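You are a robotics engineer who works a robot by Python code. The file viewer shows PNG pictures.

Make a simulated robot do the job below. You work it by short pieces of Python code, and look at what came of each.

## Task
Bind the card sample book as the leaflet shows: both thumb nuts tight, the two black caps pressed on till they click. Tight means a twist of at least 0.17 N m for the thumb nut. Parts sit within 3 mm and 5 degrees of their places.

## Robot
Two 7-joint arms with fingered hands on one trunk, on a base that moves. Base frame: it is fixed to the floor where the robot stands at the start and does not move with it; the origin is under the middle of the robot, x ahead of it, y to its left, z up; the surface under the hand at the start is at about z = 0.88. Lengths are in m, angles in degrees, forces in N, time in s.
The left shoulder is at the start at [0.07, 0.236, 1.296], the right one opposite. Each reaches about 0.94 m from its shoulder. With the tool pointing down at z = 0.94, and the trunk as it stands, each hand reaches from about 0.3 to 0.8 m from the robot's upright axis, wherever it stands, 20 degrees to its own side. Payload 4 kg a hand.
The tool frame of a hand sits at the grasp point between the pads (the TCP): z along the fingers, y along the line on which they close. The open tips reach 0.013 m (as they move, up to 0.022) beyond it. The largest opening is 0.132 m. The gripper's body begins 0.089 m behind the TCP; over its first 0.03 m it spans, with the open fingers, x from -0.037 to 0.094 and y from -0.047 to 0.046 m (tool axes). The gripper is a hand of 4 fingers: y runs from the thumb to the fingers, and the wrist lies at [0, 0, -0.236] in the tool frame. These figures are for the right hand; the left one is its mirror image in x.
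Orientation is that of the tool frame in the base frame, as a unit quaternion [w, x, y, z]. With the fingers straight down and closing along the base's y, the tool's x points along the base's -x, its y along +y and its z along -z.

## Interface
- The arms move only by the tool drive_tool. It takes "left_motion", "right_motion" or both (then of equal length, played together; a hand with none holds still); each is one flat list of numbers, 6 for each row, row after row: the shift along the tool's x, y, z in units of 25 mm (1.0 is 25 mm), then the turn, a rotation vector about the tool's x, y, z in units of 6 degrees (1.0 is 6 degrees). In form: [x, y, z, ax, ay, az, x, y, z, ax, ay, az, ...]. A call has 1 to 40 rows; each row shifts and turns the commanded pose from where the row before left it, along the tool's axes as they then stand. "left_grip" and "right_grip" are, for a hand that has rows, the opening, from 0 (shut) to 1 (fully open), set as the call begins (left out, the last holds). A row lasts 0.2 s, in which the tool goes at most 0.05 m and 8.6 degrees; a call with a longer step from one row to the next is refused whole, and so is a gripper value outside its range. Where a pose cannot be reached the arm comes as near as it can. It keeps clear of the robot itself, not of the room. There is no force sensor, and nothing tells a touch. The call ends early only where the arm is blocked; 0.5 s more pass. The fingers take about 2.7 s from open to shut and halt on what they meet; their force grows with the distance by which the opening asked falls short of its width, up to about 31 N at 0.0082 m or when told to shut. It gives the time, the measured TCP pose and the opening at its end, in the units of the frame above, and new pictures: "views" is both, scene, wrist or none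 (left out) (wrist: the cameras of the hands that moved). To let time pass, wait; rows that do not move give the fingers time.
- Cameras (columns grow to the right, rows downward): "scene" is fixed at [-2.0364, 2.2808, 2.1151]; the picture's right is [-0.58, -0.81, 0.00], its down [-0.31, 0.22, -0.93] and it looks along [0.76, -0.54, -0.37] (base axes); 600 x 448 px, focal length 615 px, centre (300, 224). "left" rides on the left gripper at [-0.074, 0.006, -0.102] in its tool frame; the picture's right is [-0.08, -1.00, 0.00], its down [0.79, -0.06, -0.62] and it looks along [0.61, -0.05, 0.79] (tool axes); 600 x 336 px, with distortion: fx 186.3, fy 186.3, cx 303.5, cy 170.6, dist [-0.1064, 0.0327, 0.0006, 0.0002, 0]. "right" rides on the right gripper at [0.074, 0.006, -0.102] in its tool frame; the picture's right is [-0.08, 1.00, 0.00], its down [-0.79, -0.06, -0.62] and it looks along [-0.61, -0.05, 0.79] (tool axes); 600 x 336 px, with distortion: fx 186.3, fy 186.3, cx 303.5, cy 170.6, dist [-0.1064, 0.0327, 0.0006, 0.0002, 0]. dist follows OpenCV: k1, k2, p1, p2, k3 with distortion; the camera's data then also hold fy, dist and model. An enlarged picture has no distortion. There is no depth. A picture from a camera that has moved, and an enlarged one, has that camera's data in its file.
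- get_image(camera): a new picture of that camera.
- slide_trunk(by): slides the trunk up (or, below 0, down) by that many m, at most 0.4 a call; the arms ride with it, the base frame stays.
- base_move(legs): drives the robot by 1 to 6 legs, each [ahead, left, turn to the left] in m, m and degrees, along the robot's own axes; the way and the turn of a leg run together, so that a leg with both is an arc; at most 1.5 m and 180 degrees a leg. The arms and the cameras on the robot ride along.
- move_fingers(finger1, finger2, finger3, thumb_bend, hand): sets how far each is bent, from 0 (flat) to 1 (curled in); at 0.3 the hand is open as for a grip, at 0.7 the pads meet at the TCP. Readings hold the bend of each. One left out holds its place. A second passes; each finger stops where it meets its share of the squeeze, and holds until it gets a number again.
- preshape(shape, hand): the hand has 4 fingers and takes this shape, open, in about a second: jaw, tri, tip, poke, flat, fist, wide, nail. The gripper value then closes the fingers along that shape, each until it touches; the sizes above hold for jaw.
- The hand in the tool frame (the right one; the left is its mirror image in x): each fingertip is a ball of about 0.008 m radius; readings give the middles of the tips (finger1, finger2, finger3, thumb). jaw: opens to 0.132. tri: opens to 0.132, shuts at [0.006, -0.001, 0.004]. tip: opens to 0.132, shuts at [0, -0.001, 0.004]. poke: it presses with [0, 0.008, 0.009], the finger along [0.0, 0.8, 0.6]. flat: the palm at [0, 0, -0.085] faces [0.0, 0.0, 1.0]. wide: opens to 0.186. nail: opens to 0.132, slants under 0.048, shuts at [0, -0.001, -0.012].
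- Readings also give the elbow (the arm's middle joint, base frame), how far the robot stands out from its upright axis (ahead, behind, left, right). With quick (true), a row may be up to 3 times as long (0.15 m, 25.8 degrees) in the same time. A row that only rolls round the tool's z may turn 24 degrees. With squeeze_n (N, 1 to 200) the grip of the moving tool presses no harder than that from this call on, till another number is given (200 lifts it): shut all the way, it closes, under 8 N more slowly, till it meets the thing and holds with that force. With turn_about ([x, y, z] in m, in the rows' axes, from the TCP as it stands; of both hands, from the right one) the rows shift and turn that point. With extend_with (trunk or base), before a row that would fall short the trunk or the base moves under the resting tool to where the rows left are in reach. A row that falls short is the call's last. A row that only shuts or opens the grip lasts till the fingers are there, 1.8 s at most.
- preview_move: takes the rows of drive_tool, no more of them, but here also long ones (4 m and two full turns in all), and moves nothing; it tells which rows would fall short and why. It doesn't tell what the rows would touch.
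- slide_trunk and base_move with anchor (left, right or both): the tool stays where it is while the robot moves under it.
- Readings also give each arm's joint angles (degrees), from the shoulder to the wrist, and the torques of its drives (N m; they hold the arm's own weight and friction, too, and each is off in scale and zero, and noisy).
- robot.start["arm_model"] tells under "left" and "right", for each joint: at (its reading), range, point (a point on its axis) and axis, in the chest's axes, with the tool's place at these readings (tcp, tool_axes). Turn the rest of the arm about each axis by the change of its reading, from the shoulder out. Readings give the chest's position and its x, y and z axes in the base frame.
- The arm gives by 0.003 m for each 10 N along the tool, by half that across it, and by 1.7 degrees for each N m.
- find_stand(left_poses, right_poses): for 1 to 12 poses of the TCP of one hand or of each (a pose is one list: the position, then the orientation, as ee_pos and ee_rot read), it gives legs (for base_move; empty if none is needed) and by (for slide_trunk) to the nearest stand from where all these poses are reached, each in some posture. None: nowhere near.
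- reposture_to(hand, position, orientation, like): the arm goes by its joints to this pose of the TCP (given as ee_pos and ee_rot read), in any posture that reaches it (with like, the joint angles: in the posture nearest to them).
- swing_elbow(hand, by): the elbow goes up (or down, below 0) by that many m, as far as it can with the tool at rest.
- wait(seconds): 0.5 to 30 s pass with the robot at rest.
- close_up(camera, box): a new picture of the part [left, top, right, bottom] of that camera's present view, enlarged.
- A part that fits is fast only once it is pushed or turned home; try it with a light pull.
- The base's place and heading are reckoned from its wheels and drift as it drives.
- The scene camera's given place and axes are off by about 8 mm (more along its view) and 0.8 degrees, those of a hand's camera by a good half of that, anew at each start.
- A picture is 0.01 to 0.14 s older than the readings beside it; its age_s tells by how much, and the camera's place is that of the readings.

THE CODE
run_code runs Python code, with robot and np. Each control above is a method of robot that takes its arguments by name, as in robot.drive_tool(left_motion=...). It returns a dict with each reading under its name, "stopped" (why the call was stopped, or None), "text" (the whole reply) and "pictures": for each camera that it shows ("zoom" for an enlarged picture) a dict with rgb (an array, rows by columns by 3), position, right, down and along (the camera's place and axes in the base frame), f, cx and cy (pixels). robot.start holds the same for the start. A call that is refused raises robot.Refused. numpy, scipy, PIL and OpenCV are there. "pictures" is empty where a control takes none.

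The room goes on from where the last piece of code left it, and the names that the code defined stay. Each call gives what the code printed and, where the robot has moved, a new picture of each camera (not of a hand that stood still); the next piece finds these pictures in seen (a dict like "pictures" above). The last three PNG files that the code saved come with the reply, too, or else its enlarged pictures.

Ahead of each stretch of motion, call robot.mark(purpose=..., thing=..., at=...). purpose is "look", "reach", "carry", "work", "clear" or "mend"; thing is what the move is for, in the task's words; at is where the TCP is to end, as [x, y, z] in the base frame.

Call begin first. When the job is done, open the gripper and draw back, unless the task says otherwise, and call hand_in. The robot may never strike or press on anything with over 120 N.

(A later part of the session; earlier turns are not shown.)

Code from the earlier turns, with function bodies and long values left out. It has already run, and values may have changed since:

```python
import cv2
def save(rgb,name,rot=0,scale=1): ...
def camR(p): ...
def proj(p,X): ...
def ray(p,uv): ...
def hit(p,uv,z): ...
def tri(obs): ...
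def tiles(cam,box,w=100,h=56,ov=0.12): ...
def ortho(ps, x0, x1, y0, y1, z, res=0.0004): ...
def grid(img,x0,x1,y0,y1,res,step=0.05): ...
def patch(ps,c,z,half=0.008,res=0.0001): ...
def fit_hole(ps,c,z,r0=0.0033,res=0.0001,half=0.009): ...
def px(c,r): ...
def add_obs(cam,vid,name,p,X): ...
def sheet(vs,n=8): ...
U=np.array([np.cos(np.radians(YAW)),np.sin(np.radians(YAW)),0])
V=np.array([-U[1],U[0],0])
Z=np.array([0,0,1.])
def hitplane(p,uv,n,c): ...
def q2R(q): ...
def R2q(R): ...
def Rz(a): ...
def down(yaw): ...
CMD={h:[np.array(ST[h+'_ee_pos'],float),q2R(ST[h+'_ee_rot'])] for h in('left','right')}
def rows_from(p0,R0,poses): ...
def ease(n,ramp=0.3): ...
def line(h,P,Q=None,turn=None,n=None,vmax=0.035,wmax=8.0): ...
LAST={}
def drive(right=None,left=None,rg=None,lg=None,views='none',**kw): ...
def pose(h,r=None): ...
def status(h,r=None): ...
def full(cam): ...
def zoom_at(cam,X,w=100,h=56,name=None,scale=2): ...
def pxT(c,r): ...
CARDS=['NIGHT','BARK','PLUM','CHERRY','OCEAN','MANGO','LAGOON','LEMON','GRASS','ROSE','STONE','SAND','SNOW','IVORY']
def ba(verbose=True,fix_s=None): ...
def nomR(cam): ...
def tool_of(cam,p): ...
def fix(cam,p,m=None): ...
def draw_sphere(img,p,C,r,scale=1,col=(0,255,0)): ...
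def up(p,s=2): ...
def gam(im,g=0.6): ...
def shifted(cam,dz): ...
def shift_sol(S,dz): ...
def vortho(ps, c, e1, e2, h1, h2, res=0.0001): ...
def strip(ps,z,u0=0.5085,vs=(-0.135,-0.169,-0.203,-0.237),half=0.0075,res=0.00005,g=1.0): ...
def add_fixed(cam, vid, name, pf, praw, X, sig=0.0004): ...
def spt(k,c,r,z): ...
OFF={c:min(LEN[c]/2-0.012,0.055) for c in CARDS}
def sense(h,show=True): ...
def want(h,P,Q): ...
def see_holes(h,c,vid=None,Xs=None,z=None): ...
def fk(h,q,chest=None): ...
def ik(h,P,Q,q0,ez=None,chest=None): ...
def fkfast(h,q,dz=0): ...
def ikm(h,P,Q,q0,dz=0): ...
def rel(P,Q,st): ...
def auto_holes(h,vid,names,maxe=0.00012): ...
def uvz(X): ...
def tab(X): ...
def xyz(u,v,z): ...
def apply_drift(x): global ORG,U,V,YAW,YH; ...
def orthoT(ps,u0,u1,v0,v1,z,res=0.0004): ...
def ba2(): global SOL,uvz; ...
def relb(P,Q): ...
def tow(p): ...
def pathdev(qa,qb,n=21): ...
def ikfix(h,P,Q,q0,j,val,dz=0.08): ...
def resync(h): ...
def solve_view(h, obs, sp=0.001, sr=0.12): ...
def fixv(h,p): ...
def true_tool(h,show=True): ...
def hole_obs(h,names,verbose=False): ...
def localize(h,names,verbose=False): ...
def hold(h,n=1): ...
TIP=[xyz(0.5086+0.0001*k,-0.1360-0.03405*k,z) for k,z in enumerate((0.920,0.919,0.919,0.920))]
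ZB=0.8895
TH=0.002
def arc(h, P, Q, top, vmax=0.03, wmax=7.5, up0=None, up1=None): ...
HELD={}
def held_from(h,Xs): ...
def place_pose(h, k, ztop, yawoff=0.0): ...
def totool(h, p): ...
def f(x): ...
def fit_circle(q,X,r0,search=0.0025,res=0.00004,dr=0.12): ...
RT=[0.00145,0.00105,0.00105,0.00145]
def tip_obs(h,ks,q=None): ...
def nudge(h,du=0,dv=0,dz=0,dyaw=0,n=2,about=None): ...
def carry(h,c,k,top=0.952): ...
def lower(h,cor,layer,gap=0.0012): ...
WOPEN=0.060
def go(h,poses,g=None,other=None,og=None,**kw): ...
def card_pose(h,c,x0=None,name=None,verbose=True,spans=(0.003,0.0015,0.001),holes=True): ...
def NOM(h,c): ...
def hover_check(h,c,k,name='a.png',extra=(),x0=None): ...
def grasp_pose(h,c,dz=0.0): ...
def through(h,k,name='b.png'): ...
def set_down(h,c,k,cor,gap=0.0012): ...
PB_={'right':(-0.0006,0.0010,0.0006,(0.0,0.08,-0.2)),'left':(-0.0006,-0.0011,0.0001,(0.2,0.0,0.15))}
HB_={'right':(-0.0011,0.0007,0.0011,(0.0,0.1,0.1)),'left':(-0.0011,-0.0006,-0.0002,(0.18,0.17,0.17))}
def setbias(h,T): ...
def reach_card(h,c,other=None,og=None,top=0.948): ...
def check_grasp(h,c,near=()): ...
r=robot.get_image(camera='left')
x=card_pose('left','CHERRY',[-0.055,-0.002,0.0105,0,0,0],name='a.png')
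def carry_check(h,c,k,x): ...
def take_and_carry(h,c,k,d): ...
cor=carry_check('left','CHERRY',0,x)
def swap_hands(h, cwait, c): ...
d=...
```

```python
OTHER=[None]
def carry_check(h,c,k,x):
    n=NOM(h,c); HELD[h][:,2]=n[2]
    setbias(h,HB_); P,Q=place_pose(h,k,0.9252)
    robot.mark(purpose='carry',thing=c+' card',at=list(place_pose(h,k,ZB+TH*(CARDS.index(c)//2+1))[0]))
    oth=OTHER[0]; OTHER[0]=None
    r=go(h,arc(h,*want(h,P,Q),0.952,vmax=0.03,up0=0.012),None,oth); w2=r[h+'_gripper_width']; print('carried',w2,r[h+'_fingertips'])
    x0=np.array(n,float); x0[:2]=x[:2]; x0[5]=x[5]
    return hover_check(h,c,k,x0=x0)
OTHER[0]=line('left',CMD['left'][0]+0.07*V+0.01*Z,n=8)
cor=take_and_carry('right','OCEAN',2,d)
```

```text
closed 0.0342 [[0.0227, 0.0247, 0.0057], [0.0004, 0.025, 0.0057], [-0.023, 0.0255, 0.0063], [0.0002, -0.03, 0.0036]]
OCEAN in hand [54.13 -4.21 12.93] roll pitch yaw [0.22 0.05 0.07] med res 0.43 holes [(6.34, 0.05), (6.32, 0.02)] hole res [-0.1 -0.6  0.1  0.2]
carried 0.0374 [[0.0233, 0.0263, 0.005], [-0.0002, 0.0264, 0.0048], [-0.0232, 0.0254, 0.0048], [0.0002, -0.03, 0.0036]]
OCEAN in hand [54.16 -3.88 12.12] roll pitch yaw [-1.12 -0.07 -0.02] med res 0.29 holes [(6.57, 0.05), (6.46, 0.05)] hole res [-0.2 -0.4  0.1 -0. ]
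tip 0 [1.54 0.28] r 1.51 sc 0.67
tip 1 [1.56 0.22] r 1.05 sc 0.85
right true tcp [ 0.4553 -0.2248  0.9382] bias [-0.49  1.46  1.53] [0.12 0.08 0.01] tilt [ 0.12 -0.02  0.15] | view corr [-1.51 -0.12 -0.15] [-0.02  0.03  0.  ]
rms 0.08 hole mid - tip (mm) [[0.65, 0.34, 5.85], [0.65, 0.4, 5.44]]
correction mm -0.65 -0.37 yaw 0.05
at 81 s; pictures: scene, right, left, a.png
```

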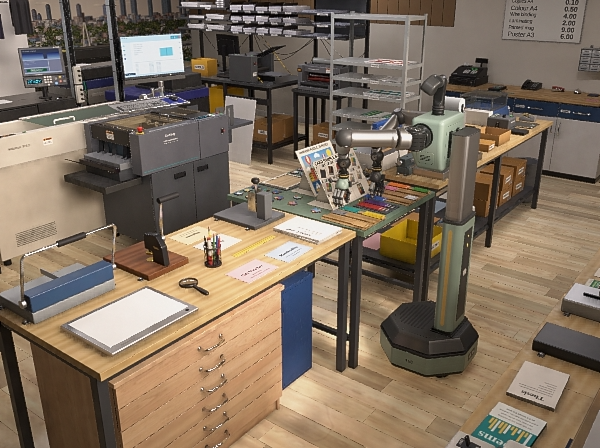

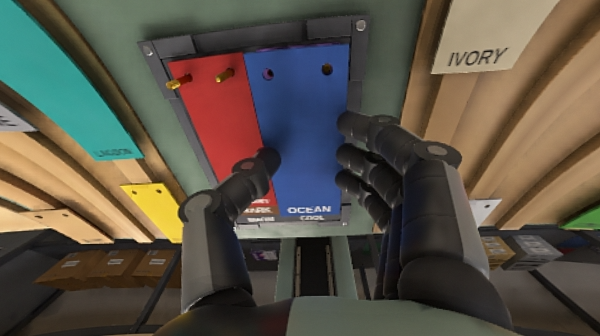

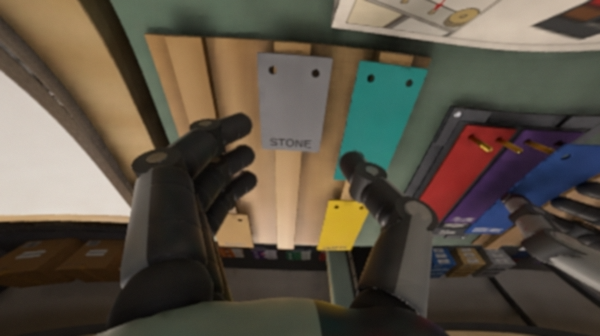

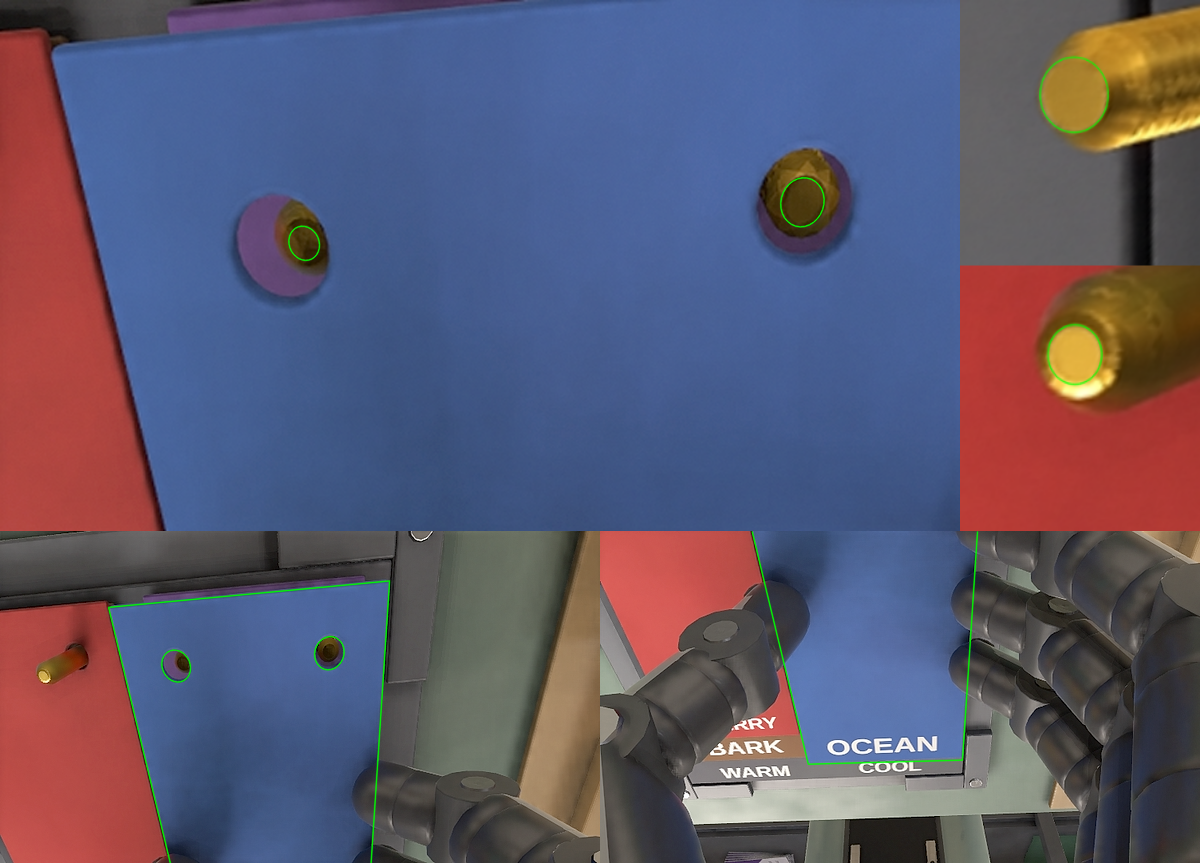

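```python
full('left'); c0=xyz(0.50,-0.124,0.8915); pz=zoom_at('left',c0,w=60,h=34); q=fix('left',pz)
im=vortho([q],c0,-U,Z,0.03,0.008,0.00005); im=gam(im,0.7).copy()
for k in range(-7,8): cv2.line(im,(0,160+k*20),(30 if k%5==0 else 15,160+k*20),(0,255,255),1)
save(im,'c.png')
```

```text
at 81 s; pictures: c.png
```

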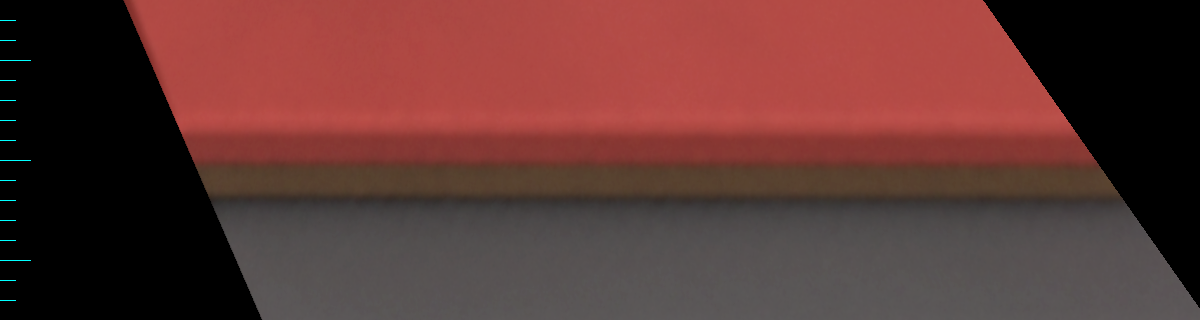

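```python
def take_and_carry(h,c,k,d):
    rows=hold(h,1)
    if abs(d[2])>0.0006 or abs(d[1])>0.0015: rows=nudge(h,0,d[1],d[2],n=1)*5
    r=go(h,rows,0.0,squeeze_n=8); w=r[h+'_gripper_width']; print('closed',w,r[h+'_fingertips'])
    if not 0.032<w<0.0415: print('unexpected width'); return None
    full(h); x0=np.array(NOM(h,c),float); x0[0]+=d[0]*(1 if h=='right' else -1); x0[1]+=0.0007; x=card_pose(h,c,x0)
    return carry_check(h,c,k,x)
HB_['right']=(-0.0008,0.0010,0.0012,(0.05,0.1,0.08)); HB_['left']=(-0.0012,-0.0007,-0.0004,(0,0.18,0))
if set_down('right','OCEAN',2,cor):
    reach_card('right','MANGO'); status('right'); d=check_grasp('right','MANGO',['ROSE'])
    if np.abs(d).max()<0.003: cor=take_and_carry('right','MANGO',0,d)
```

```text
tip 2 [2.48 0.04] r 1.05 sc 0.8
tip 3 [2.52 0.3 ] r 1.45 sc 0.67
width 0.0374 0.0374 through False
at 83 s; pictures: scene, right, b.png
```

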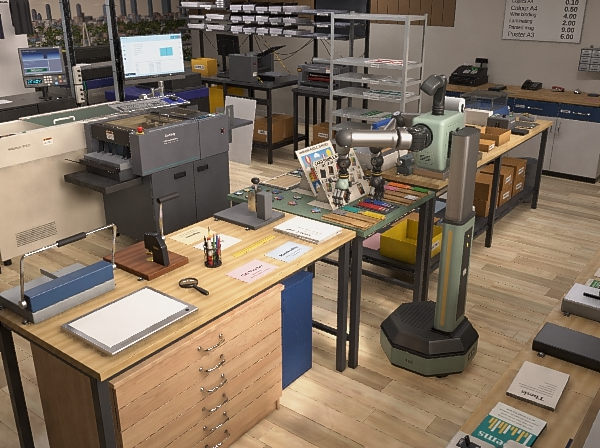

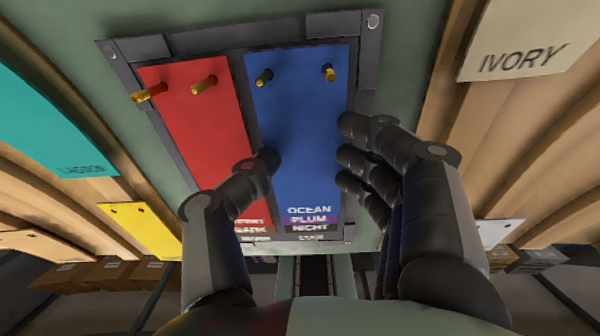

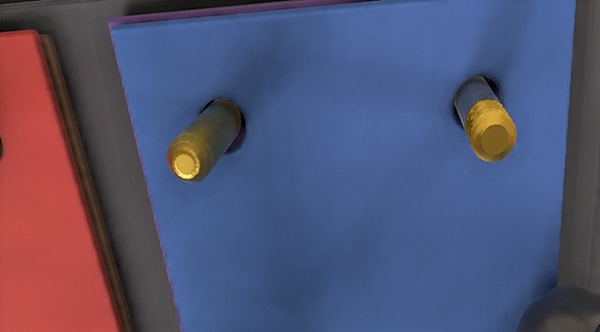

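```python
def tip_obs(h,ks,q=None):
    obs=[];vs=[]
    if q is None: q=fix(h,zoom_at(h,np.mean([TIP[k] for k in ks],0)))
    for k in ks:
        Y,r,sc,v=fit_circle(q,TIP[k],RT[k],search=0.0032); vs.append(v); obs.append((TIP[k],q,Y)); print('tip',k,(uvz(Y-TIP[k])*1000).round(2)[:2],'r',round(r*1000,2),'sc',round(sc,2)); SC[k]=sc
    return obs,vs
SC={}
def through(h,k,name='b.png'):
    full(h); pz=zoom_at(h,(TIP[k]+TIP[k+1])/2-0.008*Z,w=130,h=72); obs,vs=tip_obs(h,[k,k+1],fix(h,pz)); save(gam(up(pz,1),0.8),name)
    return min(SC[k],SC[k+1])>0.3 and np.linalg.norm((obs[0][2]-obs[0][0])-(obs[1][2]-obs[1][0]))<0.001
def release(h,c):
    robot.mark(purpose='clear',thing=c+' card',at=list(CMD[h][0]+0.04*Z))
    r=go(h,hold(h,1),0.048/0.132); print('open',r[h+'_gripper_width'])
release('right','OCEAN')
reach_card('right','MANGO'); status('right'); d=check_grasp('right','MANGO',['ROSE'])
if np.abs(d).max()<0.003: cor=take_and_carry('right','MANGO',0,d)
```

```text
open 0.0483
right t 88.3 uvz [ 0.5073 -0.5918  0.9087] err mm [ 0.  -0.8  1.3] rot err [ 0.21 -0.06 -0.18] w 0.0592
  tips [[0.0236, 0.0382, 0.0049], [0.0006, 0.0377, 0.0049], [-0.023, 0.0379, 0.0053], [-0.0003, -0.0389, 0.0032]] q [91.3, 65.1, -121.4, 102.4, -59.9, -5.8, -141.6] tq [13.6, 0.18, 9.63, 0.28, 0.15, -0.07, -0.09]
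MANGO 0 [-0.07  1.11] 6.42 0.09 True
MANGO 1 [0.03 1.1 ] 6.36 0.06 True
ROSE 0 [-0.05  1.39] 6.6 0.06 True
ROSE 1 [0.03 1.27] 6.51 0.05 True
n 4 rms 0.43
right true tcp [ 0.5045 -0.5898  0.908 ] bias [-0.45  1.33  0.55] [ 0.28  0.   -0.29] tilt [ 0.28 -0.08  0.06] | view corr [-0.03 -0.97 -0.18] [-0.07  0.   -0.  ]
to go mm [-0.15 -0.33  0.05]
closed 0.0357 [[0.0228, 0.0258, 0.0062], [0.0003, 0.0254, 0.0058], [-0.023, 0.0259, 0.0058], [0.0001, -0.0288, 0.0045]]
MANGO in hand [54.76 -3.28 12.93] roll pitch yaw [ 0.3  -0.1  -0.08] med res 0.47 holes [(6.43, 0.07), (6.36, 0.04)] hole res [-0.5 -0.7  0.4  0.1]
carried 0.0363 [[0.0228, 0.0258, 0.0062], [0.0003, 0.0254, 0.0058], [-0.023, 0.0259, 0.0058], [0.0001, -0.0288, 0.0045]]
MANGO in hand [54.88 -2.88 12.61] roll pitch yaw [-0.24 -0.12 -0.05] med res 0.33 holes [(6.5, 0.04), (6.47, 0.06)] hole res [-0.1 -0.6  0.2  0.2]
tip 2 [ 0.8  -0.22] r 1.05 sc 0.65
tip 3 [ 0.84 -0.02] r 1.51 sc 0.92
right true tcp [ 0.4546 -0.156   0.9387] bias [-0.11  1.36  2.14] [0.21 0.05 0.03] tilt [ 0.16 -0.05  0.03] | view corr [-0.66  0.43  0.58] [-0.01  0.02 -0.03]
rms 0.14 hole mid - tip (mm) [[0.84, -0.07, 5.16], [0.79, -0.02, 6.21]]
correction mm -0.81 0.05 yaw 0.13
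at 96 s; pictures: scene, right, a.png
```

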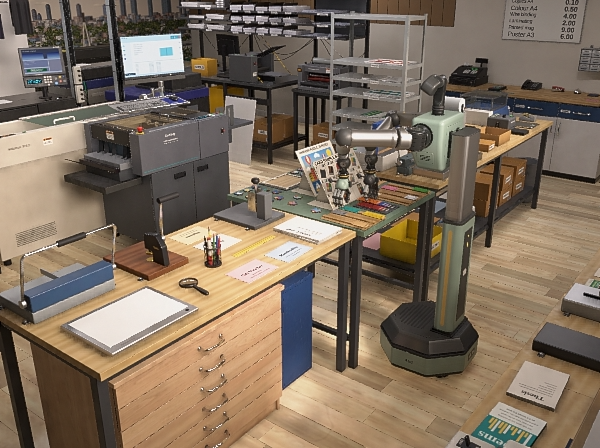

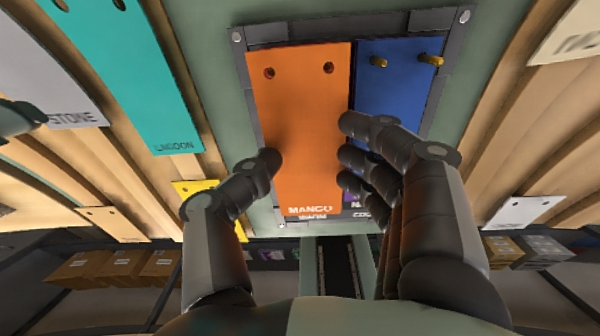

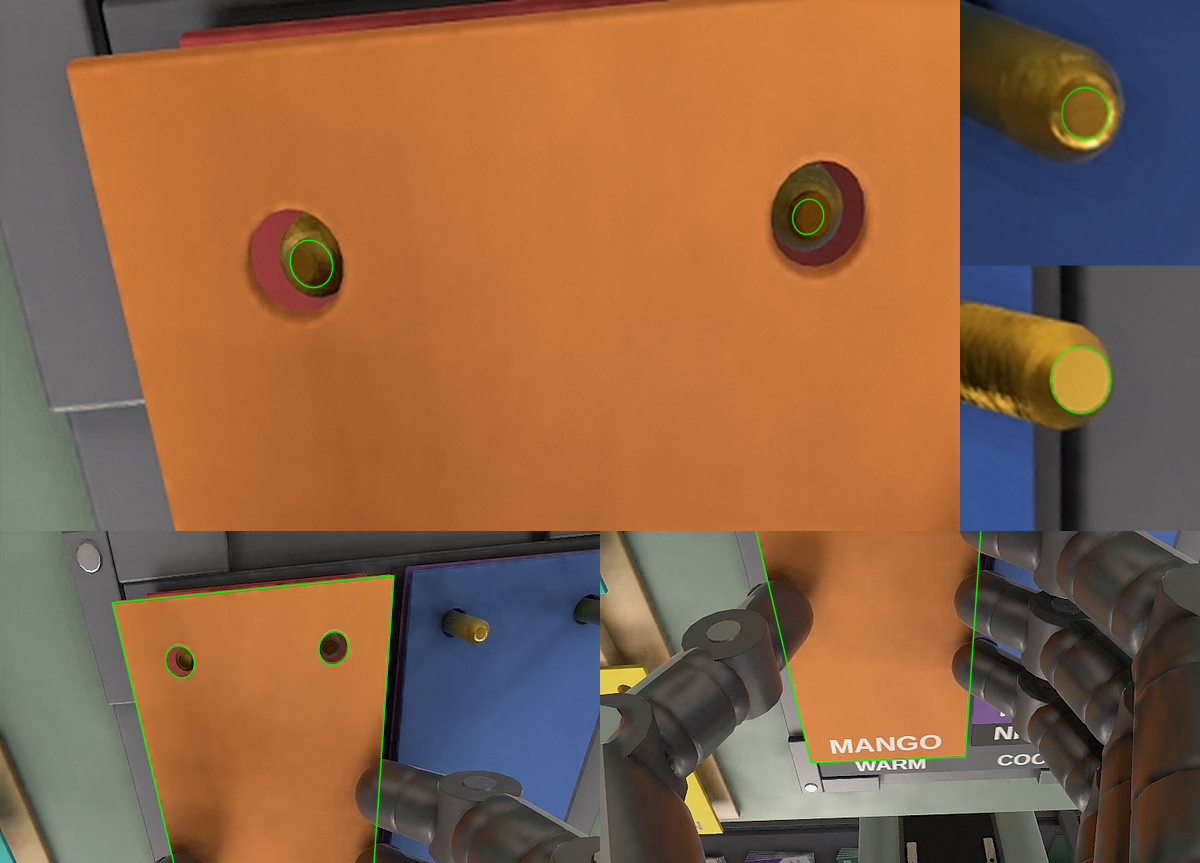

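```python
def swap_hands(h,cwait,c,wait_pose=None):
    o='left' if h=='right' else 'right'
    setbias(h,PB_); setbias(o,PB_); P,Q=grasp_pose(o,c)
    robot.mark(purpose='reach',thing=c+' card',at=list(P))
    ph=arc(h,*want(h,*(wait_pose or grasp_pose(h,cwait,0.035))),0.958,vmax=0.035)
    po=arc(o,*want(o,P,Q),CMD[o][0][2],vmax=0.018,up0=0,up1=0.014); po=hold(o,max(0,len(ph)-len(po)))+po
    go(h,ph,WOPEN/0.132,po,WOPEN/0.132)
if set_down('right','MANGO',0,cor,0.0018):
    swap_hands('right','GRASS','LAGOON'); status('left'); d=check_grasp('left','LAGOON',['STONE'])
    if np.abs(d).max()<0.003: cor=take_and_carry('left','LAGOON',2,d)
```

```text
tip 0 [1.98 0.2 ] r 1.51 sc 0.87
tip 1 [1.9  0.28] r 1.05 sc 0.76
width 0.0363 0.0367 through True
open 0.0475
left t 103.8 uvz [ 0.5066 -0.0247  0.9082] err mm [-0.7 -0.8  1.2] rot err [-0.14  0.05 -0.18] w 0.0592
  tips [[-0.0228, 0.0383, 0.0048], [0.0002, 0.0376, 0.0046], [0.0235, 0.0368, 0.0048], [-0.0003, -0.0393, 0.002]] q [88.9, 31.3, -118.0, 102.1, -61.8, -6.6, -113.7] tq [19.47, -0.77, 6.94, 1.34, 0.01, 0.09, -0.16]
LAGOON 0 [ 0.41 -0.04] 6.54 0.05 True
LAGOON 1 [0.38 0.  ] 6.52 0.04 True
STONE 0 [ 0.51 -0.05] 6.58 0.05 True
STONE 1 [ 0.51 -0.08] 6.53 0.06 True
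n 4 rms 0.19
left true tcp [ 0.5041 -0.0257  0.9062] bias [-0.78 -1.67 -0.78] [-0.14  0.16 -0.12] tilt [-0.34  0.16  0.  ] | view corr [-0.37  0.07  0.08] [-0.01  0.01  0.07]
to go mm [0.18 0.57 0.88]
closed 0.037 [[-0.0229, 0.0253, 0.005], [-0.0007, 0.0252, 0.0052], [0.023, 0.0257, 0.0046], [0.0001, -0.0299, 0.004]]
LAGOON in hand [-48.55  -3.77  11.25] roll pitch yaw [-0.07 -0.47 -0.06] med res 0.24 holes [(6.53, 0.05), (6.58, 0.04)] hole res [ 0.3 -0.  -0.2  0.2]
carried 0.0369 [[-0.023, 0.0262, 0.0061], [-0.0001, 0.0259, 0.0062], [0.0225, 0.0264, 0.0048], [0.0001, -0.0299, 0.004]]
LAGOON in hand [-48.77  -3.31  11.4 ] roll pitch yaw [-0.21  0.41  0.06] med res 0.29 holes [(6.48, 0.04), (6.46, 0.04)] hole res [-0.2  0.1  0.2 -0.3]
tip 0 [-0.26 -0.08] r 1.51 sc 0.86
tip 1 [-0.22 -0.1 ] r 1.05 sc 0.57
left true tcp [ 0.4603 -0.2185  0.937 ] bias [-1.21 -1.75 -0.13] [ 0.23  0.14 -0.17] tilt [ 0.23 -0.04 -0.06] | view corr [ 0.19  0.11 -0.05] [-0.   -0.01 -0.02]
rms 0.1 hole mid - tip (mm) [[0.29, -0.71, 5.73], [0.12, -0.65, 4.47]]
correction mm -0.21 0.68 yaw 0.34
at 108 s; pictures: scene, right, left, b.png, a.png
```

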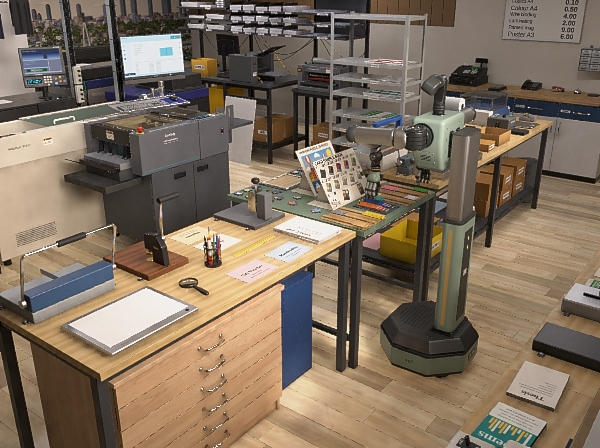

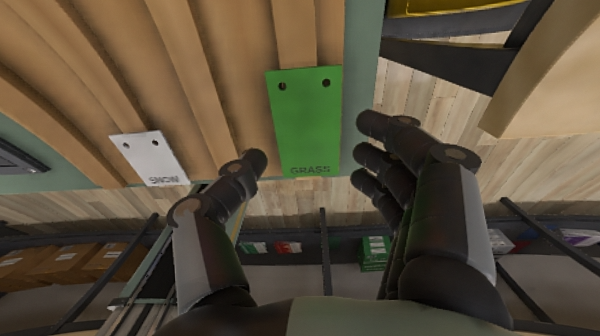

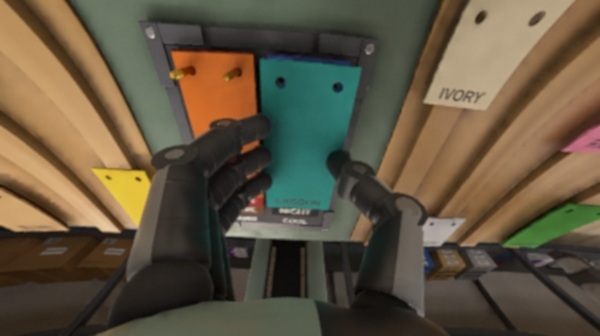

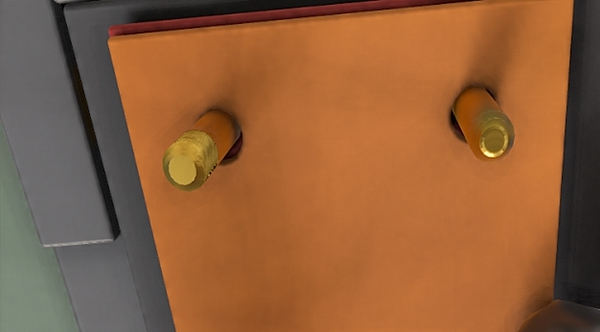

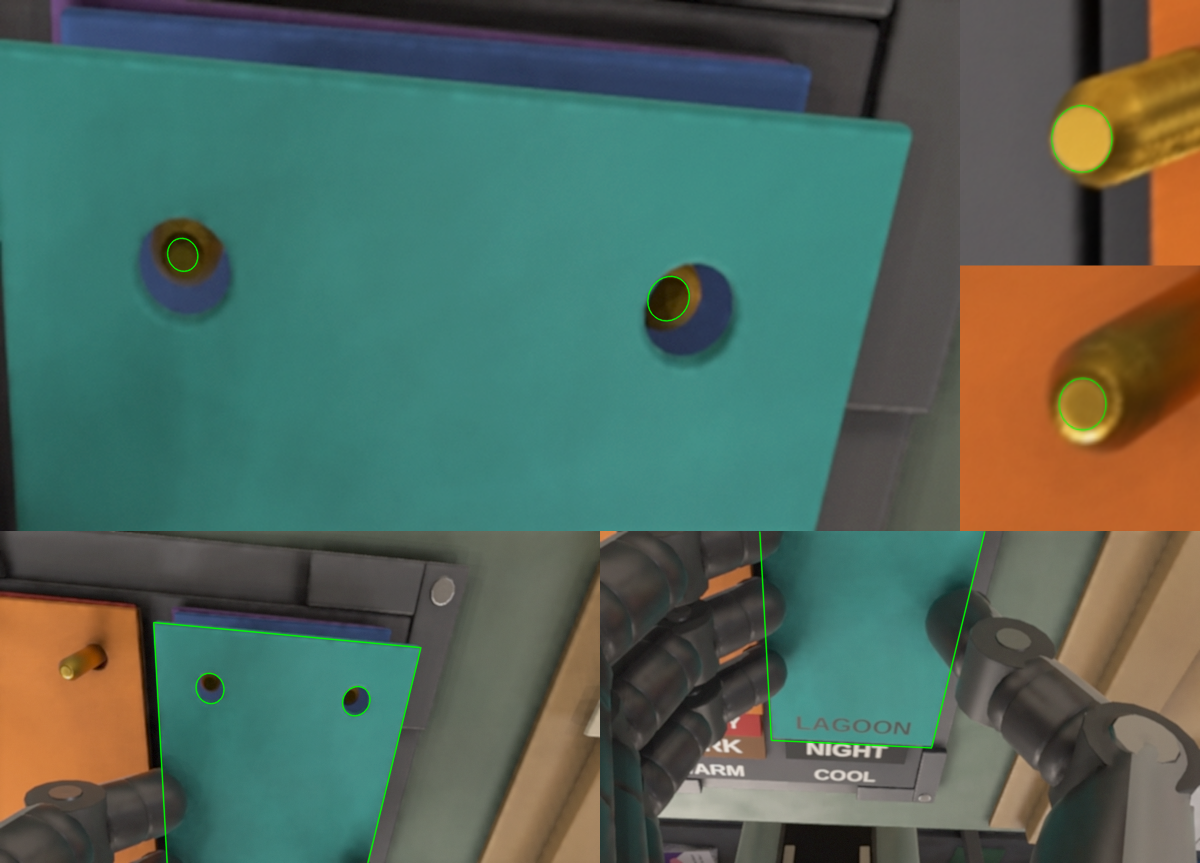

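```python
PB_['left']=(-0.0007,-0.0008,-0.0005,(0,0.1,0.05)); HB_['left']=(-0.0012,-0.0010,-0.0003,(0.05,0.16,-0.1))
def set_down(h,c,k,cor,gap=0.0012):
    layer=CARDS.index(c)//2; w0=LAST[h+'_gripper_width']
    cor=(cor[0]+(0.0005 if h=='right' else 0),)+tuple(cor[1:])
    r=go(h,lower(h,cor,layer,gap)); w=r[h+'_gripper_width']; ok=through(h,k) and abs(w-w0)<0.002
    print('width',w0,w,'through',ok)
    if ok: release(h,c)
    return ok
if set_down('left','LAGOON',2,cor):
    reach_card('left','LEMON',top=0.95); status('left'); d=check_grasp('left','LEMON')
    if np.abs(d).max()<0.003: cor=take_and_carry('left','LEMON',0,d)
```

```text
tip 2 [ 0.36 -0.72] r 1.18 sc 0.53
tip 3 [ 0.2  -0.48] r 1.45 sc 0.47
width 0.0369 0.0369 through True
open 0.0478
left t 113.9 uvz [ 0.3507 -0.026   0.9078] err mm [-0.4 -0.8  0.2] rot err [ 0.32 -0.06  0.28] w 0.0591
  tips [[-0.0234, 0.0375, 0.0052], [0.0001, 0.0368, 0.0049], [0.0229, 0.0378, 0.0043], [0.0003, -0.0386, 0.0034]] q [84.7, 37.2, -120.5, 129.3, -65.5, -24.3, -94.5] tq [14.13, -0.54, 5.24, 3.61, 0.18, -0.07, -0.22]
LEMON 0 [-1.26 -0.12] 6.48 0.04 True
LEMON 1 [-1.34 -0.11] 6.49 0.06 True
n 2 rms 0.23
left true tcp [ 0.3481 -0.0259  0.9073] bias [-0.62 -0.69 -0.25] [ 0.19 -0.04  0.22] tilt [ 0.19 -0.14  0.45] | view corr [1.25 0.11 0.05] [ 0.02 -0.02  0.06]
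to go mm [-0.08 -0.11 -0.25]
closed 0.0376 [[-0.0232, 0.0248, 0.0056], [0.0002, 0.0255, 0.0044], [0.0233, 0.0261, 0.0053], [-0.0001, -0.0287, 0.0037]]
LEMON in hand [-48.75  -2.71  11.21] roll pitch yaw [ 0.44 -0.31 -0.15] med res 0.15 holes [(6.49, 0.07), (6.48, 0.05)] hole res [-0.1 -0.1  0.   0.1]
carried 0.0366 [[-0.0228, 0.0262, 0.005], [0.0, 0.0268, 0.0061], [0.0233, 0.0261, 0.0053], [-0.0001, -0.0287, 0.0037]]
LEMON in hand [-48.96  -2.35  11.18] roll pitch yaw [ 0.78  0.   -0.11] med res 0.32 holes [(6.48, 0.06), (6.45, 0.06)] hole res [ 0.1  1.  -0.2 -0.2]
tip 2 [0.42 0.86] r 1.01 sc 0.49
tip 3 [0.54 0.84] r 1.51 sc 0.71
left true tcp [ 0.4608 -0.1504  0.9368] bias [-0.33 -1.02 -0.19] [ 0.04  0.14 -0.29] tilt [-0.01 -0.02 -0.17] | view corr [-0.38 -0.85 -0.06] [-0.02  0.01 -0.06]
rms 0.32 hole mid - tip (mm) [[1.15, 0.14, 4.41], [1.02, 0.2, 5.88]]
correction mm -1.08 -0.17 yaw 0.28
at 118 s; pictures: scene, left, b.png, a.png
```

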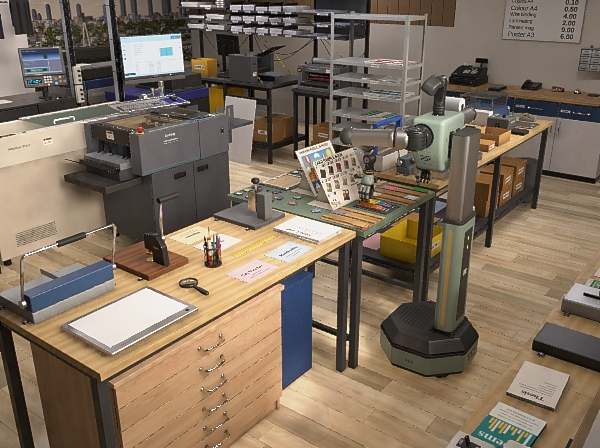

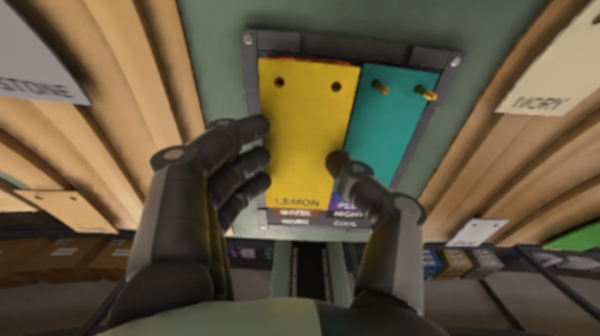

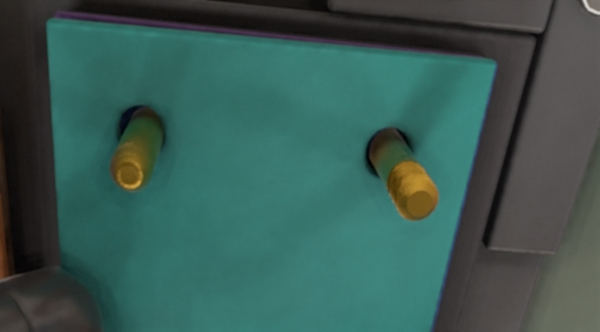

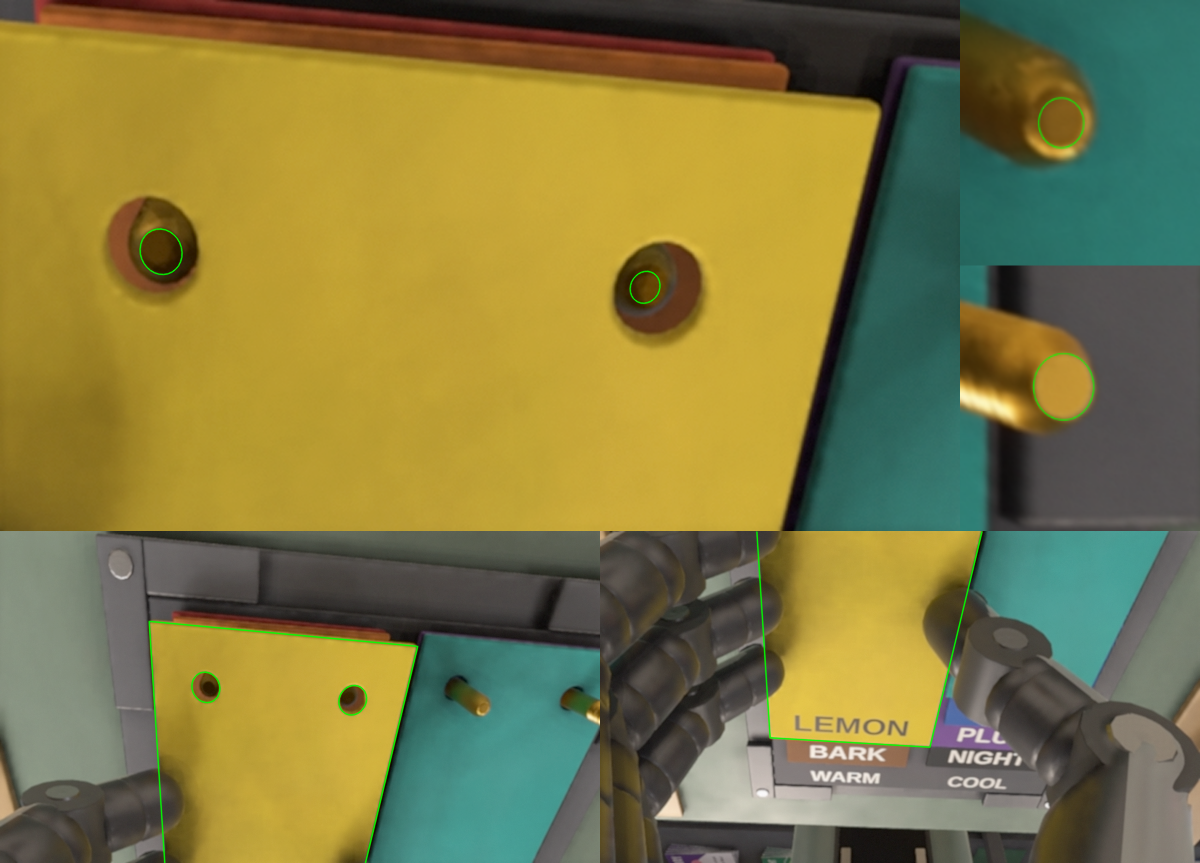

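```python
cor=(cor[0]*0.75,)+tuple(cor[1:])
if set_down('left','LEMON',0,cor):
    swap_hands('left','STONE','GRASS'); status('right'); d=check_grasp('right','GRASS')
    if np.abs(d).max()<0.003: cor=take_and_carry('right','GRASS',2,d)
```

```text
tip 0 [ 1.18 -0.68] r 1.45 sc 0.51
tip 1 [ 1.18 -0.54] r 1.05 sc 0.55
width 0.0366 0.0366 through True
open 0.0475
right t 123.6 uvz [ 0.3468 -0.5949  0.908 ] err mm [-0.2  0.2  0.6] rot err [ 0.21 -0.06 -0.27] w 0.0592
  tips [[0.0225, 0.0382, 0.0051], [0.001, 0.0366, 0.0044], [-0.0228, 0.0368, 0.0056], [0.0003, -0.0389, 0.0034]] q [92.2, 87.0, -127.8, 128.0, -60.2, -20.9, -141.8] tq [6.7, -0.49, 7.2, 2.4, 0.14, -0.04, 0.0]
GRASS 0 [0.28 0.22] 6.3 0.03 True
GRASS 1 [0.28 0.66] 6.29 0.04 True
n 2 rms 0.11
right true tcp [ 0.3447 -0.5938  0.9083] bias [0.08 1.44 0.91] [ 0.23  0.05 -0.4 ] tilt [ 0.23 -0.03  0.04] | view corr [ 0.13 -0.48  1.42] [-0.01  0.    0.  ]
to go mm [-0.68 -0.44 -0.31]
closed 0.037 [[0.0234, 0.0256, 0.005], [-0.0001, 0.0264, 0.0053], [-0.0224, 0.026, 0.0053], [-0.0002, -0.0289, 0.0044]]
GRASS in hand [39.96 -3.52 12.61] roll pitch yaw [-0.24  0.03 -0.21] med res 0.29 holes [(6.5, 0.04), (6.33, 0.05)] hole res [-0.  -0.6  0.   0.3]
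carried 0.0375 [[0.0234, 0.0256, 0.005], [-0.0001, 0.0264, 0.0053], [-0.0224, 0.026, 0.0053], [-0.0011, -0.0285, 0.0032]]
GRASS in hand [40.07 -3.23 12.45] roll pitch yaw [ 0.18  0.08 -0.05] med res 0.22 holes [(6.6, 0.04), (6.53, 0.03)] hole res [-0.1 -0.4  0.1  0.2]
tip 0 [ 3.02 -0.08] r 1.51 sc 0.83
tip 1 [3.04 0.3 ] r 1.09 sc 0.94
right true tcp [ 0.4697 -0.2245  0.9389] bias [0.06 1.1  2.34] [0.19 0.06 0.26] tilt [ 0.14 -0.04  0.13] | view corr [-2.6  -0.85  1.17] [0.01 0.04 0.  ]
rms 0.18 hole mid - tip (mm) [[0.96, -0.06, 6.62], [0.96, -0.01, 5.42]]
correction mm -0.96 0.03 yaw 0.04
at 131 s; pictures: scene, right, left, b.png, a.png
```

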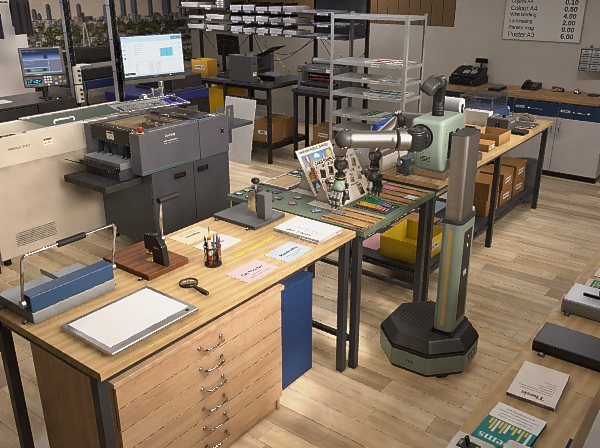

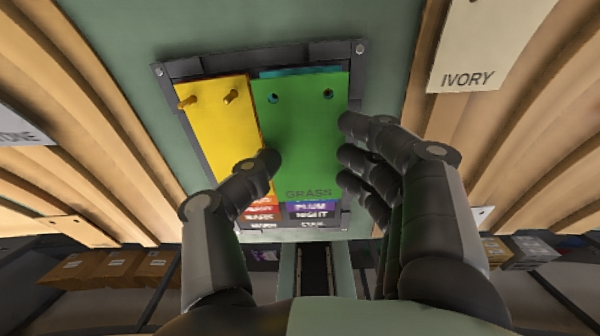

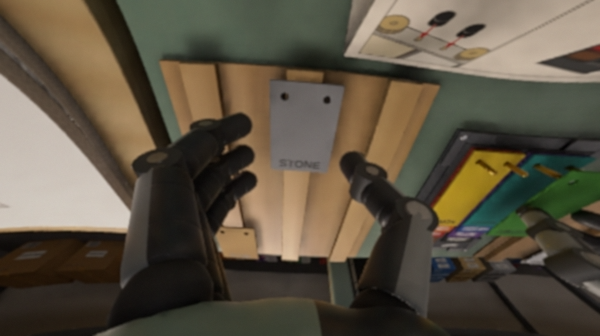

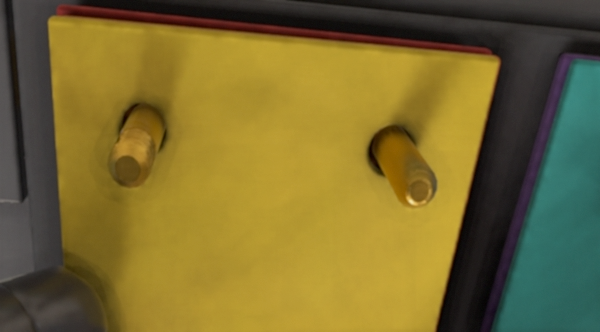

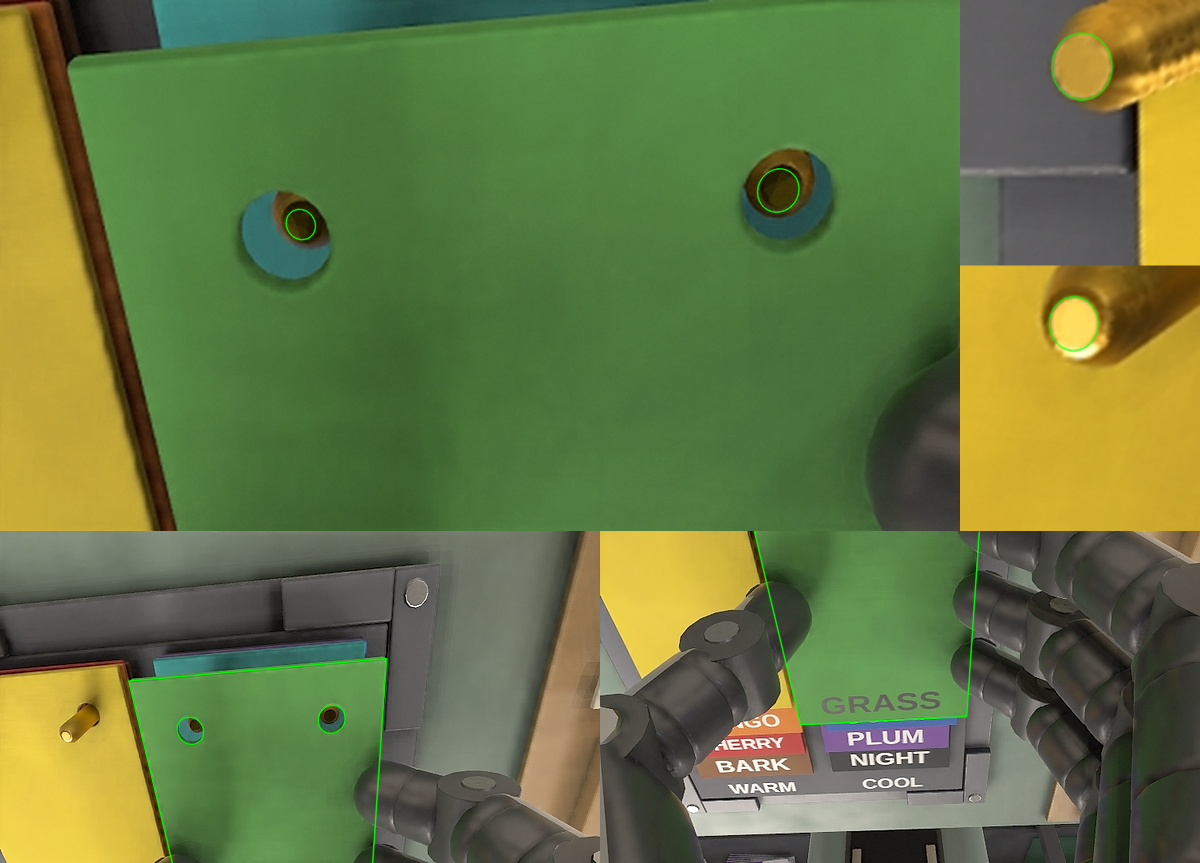

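```python
def tip_obs(h,ks,q=None):
    obs=[];vs=[]
    if q is None: q=fix(h,zoom_at(h,np.mean([TIP[k] for k in ks],0),w=110,h=62))
    for k in ks:
        Y,r,sc,v=fit_circle(q,TIP[k]+0.001*U*(h=='right'),RT[k],search=0.0034); vs.append(v); obs.append((TIP[k],q,Y)); print('tip',k,(uvz(Y-TIP[k])*1000).round(2)[:2],'r',round(r*1000,2),'sc',round(sc,2)); SC[k]=sc
    return obs,vs
HB_['right']=(-0.0003,0.0012,0.0019,(0.15,0.07,0.1))
if set_down('right','GRASS',2,cor):
    reach_card('right','ROSE',top=0.95); status('right'); d=check_grasp('right','ROSE',['IVORY'])
    if np.abs(d).max()<0.003: cor=take_and_carry('right','ROSE',0,d)
```

```text
tip 2 [0.86 0.12] r 1.09 sc 0.83
tip 3 [ 0.9  -0.12] r 1.45 sc 0.64
width 0.0375 0.0374 through True
open 0.0478
right t 137.0 uvz [ 0.5217 -0.5098  0.9095] err mm [-0.2 -0.7  2.1] rot err [ 0.21 -0.06 -0.15] w 0.0607
  tips [[0.0236, 0.0383, 0.0053], [-0.0003, 0.0379, 0.0049], [-0.0226, 0.0371, 0.0052], [-0.0001, -0.0397, 0.0039]] q [90.4, 54.8, -119.3, 104.5, -61.4, -6.9, -129.2] tq [15.68, -0.37, 9.1, 0.55, 0.06, -0.14, -0.09]
ROSE 0 [ 0.31 -0.39] 6.5 0.06 True
ROSE 1 [ 0.53 -0.45] 6.26 0.06 True
IVORY 0 [ 0.3  -0.19] 6.72 0.07 True
IVORY 1 [ 0.26 -0.18] 6.66 0.07 True
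n 4 rms 0.6
right true tcp [ 0.519  -0.5077  0.9084] bias [-0.6   1.51  1.05] [ 0.11  0.07 -0.33] tilt [ 0.11 -0.01 -0.01] | view corr [-0.45  0.42 -0.15] [-0.01  0.01 -0.05]
to go mm [-0.   -0.51 -0.45]
closed 0.0344 [[0.0237, 0.0255, 0.0065], [-0.0006, 0.0261, 0.0067], [-0.0229, 0.0254, 0.0067], [0.0, -0.0287, 0.0046]]
ROSE in hand [40.   -3.25 12.91] roll pitch yaw [ 0.23 -0.09 -0.3 ] med res 0.29 holes [(6.52, 0.07), (6.28, 0.05)] hole res [-0.1 -0.5  0.1  0.3]
carried 0.0359 [[0.0228, 0.0266, 0.0057], [0.0004, 0.027, 0.0068], [-0.0231, 0.0278, 0.0056], [0.0, -0.0287, 0.0046]]
ROSE in hand [40.04 -2.73 12.58] roll pitch yaw [-0.35 -0.07 -0.13] med res 0.24 holes [(6.57, 0.05), (6.55, 0.06)] hole res [-0.1 -0.3  0.1 -0.1]
tip 2 [1.22 1.08] r 1.05 sc 0.64
tip 3 [1.26 1.26] r 1.51 sc 0.96
right true tcp [ 0.4681 -0.1561  0.9379] bias [-0.88  1.32  1.97] [ 0.1   0.09 -0.27] tilt [-0.05  0.02 -0.51] | view corr [-1.   -0.81  0.55] [-0.03  0.03 -0.02]
rms 0.09 hole mid - tip (mm) [[-0.37, -0.7, 4.16], [-0.69, -0.65, 5.39]]
correction mm 0.53 0.67 yaw 0.6
at 143 s; pictures: scene, right, b.png, a.png
```

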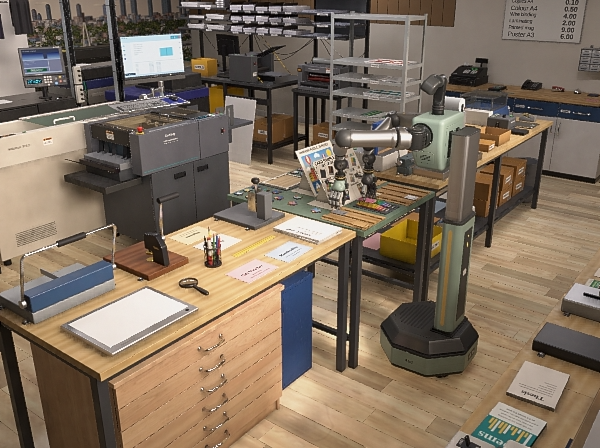

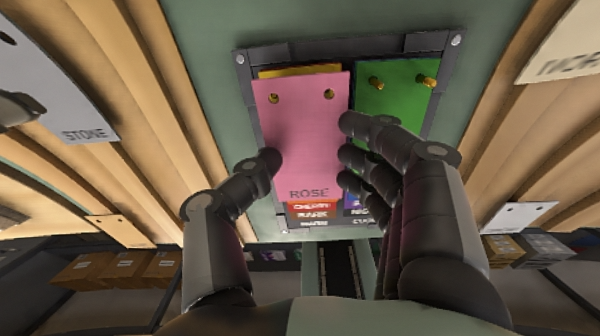

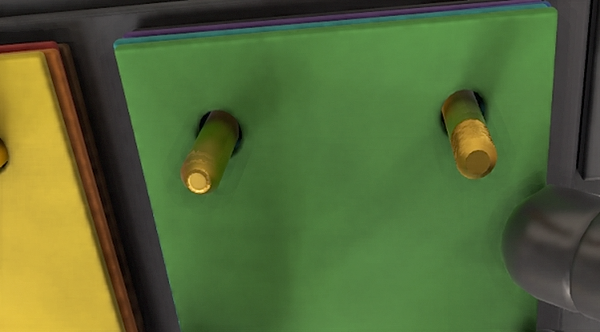

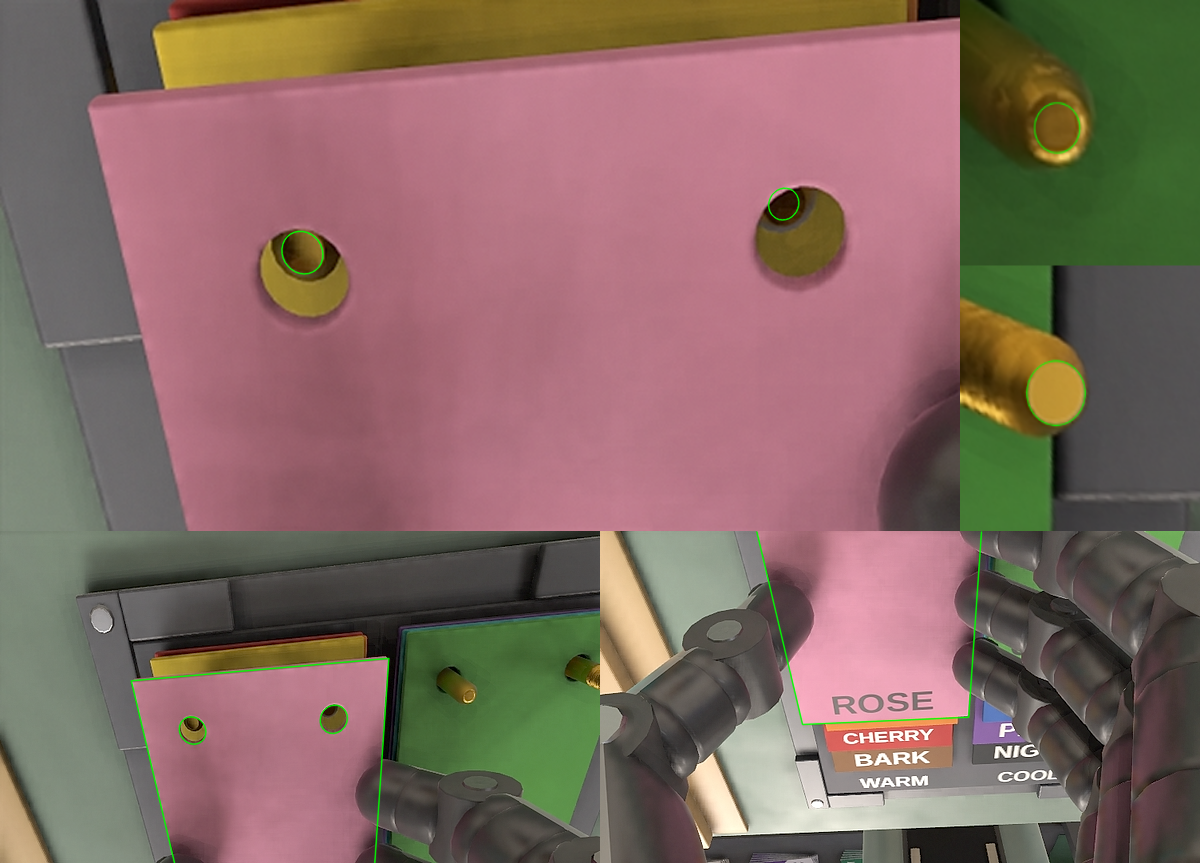

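```python
OFF.update(STONE=0.037,SAND=0.033,SNOW=0.026,IVORY=0.026)
cor=(cor[0]-0.0003,cor[1]*0.8,cor[2]*0.8,cor[3])
if set_down('right','ROSE',0,cor,0.0018):
    swap_hands('right','SNOW','STONE'); status('left'); d=check_grasp('left','STONE')
    if np.abs(d).max()<0.003: cor=take_and_carry('left','STONE',2,d)
```

```text
tip 0 [ 0.04 -0.86] r 1.51 sc 0.95
tip 1 [ 0.02 -0.78] r 1.05 sc 0.69
width 0.0359 0.0359 through True
open 0.0473
left t 150.1 uvz [0.5183 0.0552 0.9082] err mm [-0.2  0.1  0.6] rot err [-0.02 -0.01  0.1 ] w 0.0592
  tips [[-0.0229, 0.0384, 0.005], [0.0001, 0.0382, 0.0048], [0.023, 0.0372, 0.0047], [-0.0005, -0.0388, 0.0033]] q [90.8, 40.8, -120.0, 101.0, -60.7, -5.1, -123.8] tq [18.4, -0.85, 6.95, 0.86, 0.08, -0.01, -0.16]
STONE 0 [-0.01 -0.19] 6.49 0.04 True
STONE 1 [-0.01  0.14] 6.46 0.06 True
n 2 rms 0.11
left true tcp [0.5157 0.0549 0.9075] bias [-0.43 -0.18 -0.09] [-0.02 -0.03  0.24] tilt [-0.02 -0.13  0.43] | view corr [0.35 0.08 1.08] [ 0. -0. -0.]
to go mm [-0.27 -0.62 -0.41]
closed 0.0375 [[-0.0228, 0.0254, 0.0055], [0.0002, 0.0247, 0.0047], [0.0227, 0.026, 0.0048], [0.0001, -0.03, 0.0041]]
STONE in hand [-36.49  -3.84  11.53] roll pitch yaw [ 0.48 -0.25  0.25] med res 0.12 holes [(6.54, 0.05), (6.52, 0.06)] hole res [-0.  -0.1  0.   0.1]
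carried 0.0375 [[-0.0228, 0.0254, 0.0055], [0.0002, 0.0247, 0.0047], [0.0227, 0.026, 0.0048], [0.0001, -0.03, 0.0041]]
STONE in hand [-36.65  -3.83  11.47] roll pitch yaw [0.18 0.12 0.38] med res 0.12 holes [(6.49, 0.06), (6.42, 0.06)] hole res [-0.   0.1  0.  -0.3]
tip 0 [-0.44 -1.56] r 1.51 sc 0.91
tip 1 [-0.32 -1.34] r 1.05 sc 0.49
left true tcp [ 0.4722 -0.2178  0.9366] bias [-1.31 -1.2  -0.4 ] [ 0.19  0.16 -0.06] tilt [ 0.14 -0.    0.45] | view corr [0.5  0.99 0.72] [ 0.02 -0.01 -0.08]
rms 0.31 hole mid - tip (mm) [[0.08, -0.16, 5.11], [0.03, -0.11, 4.13]]
correction mm -0.05 0.13 yaw 0.14
at 157 s; pictures: scene, right, left, b.png, a.png
```

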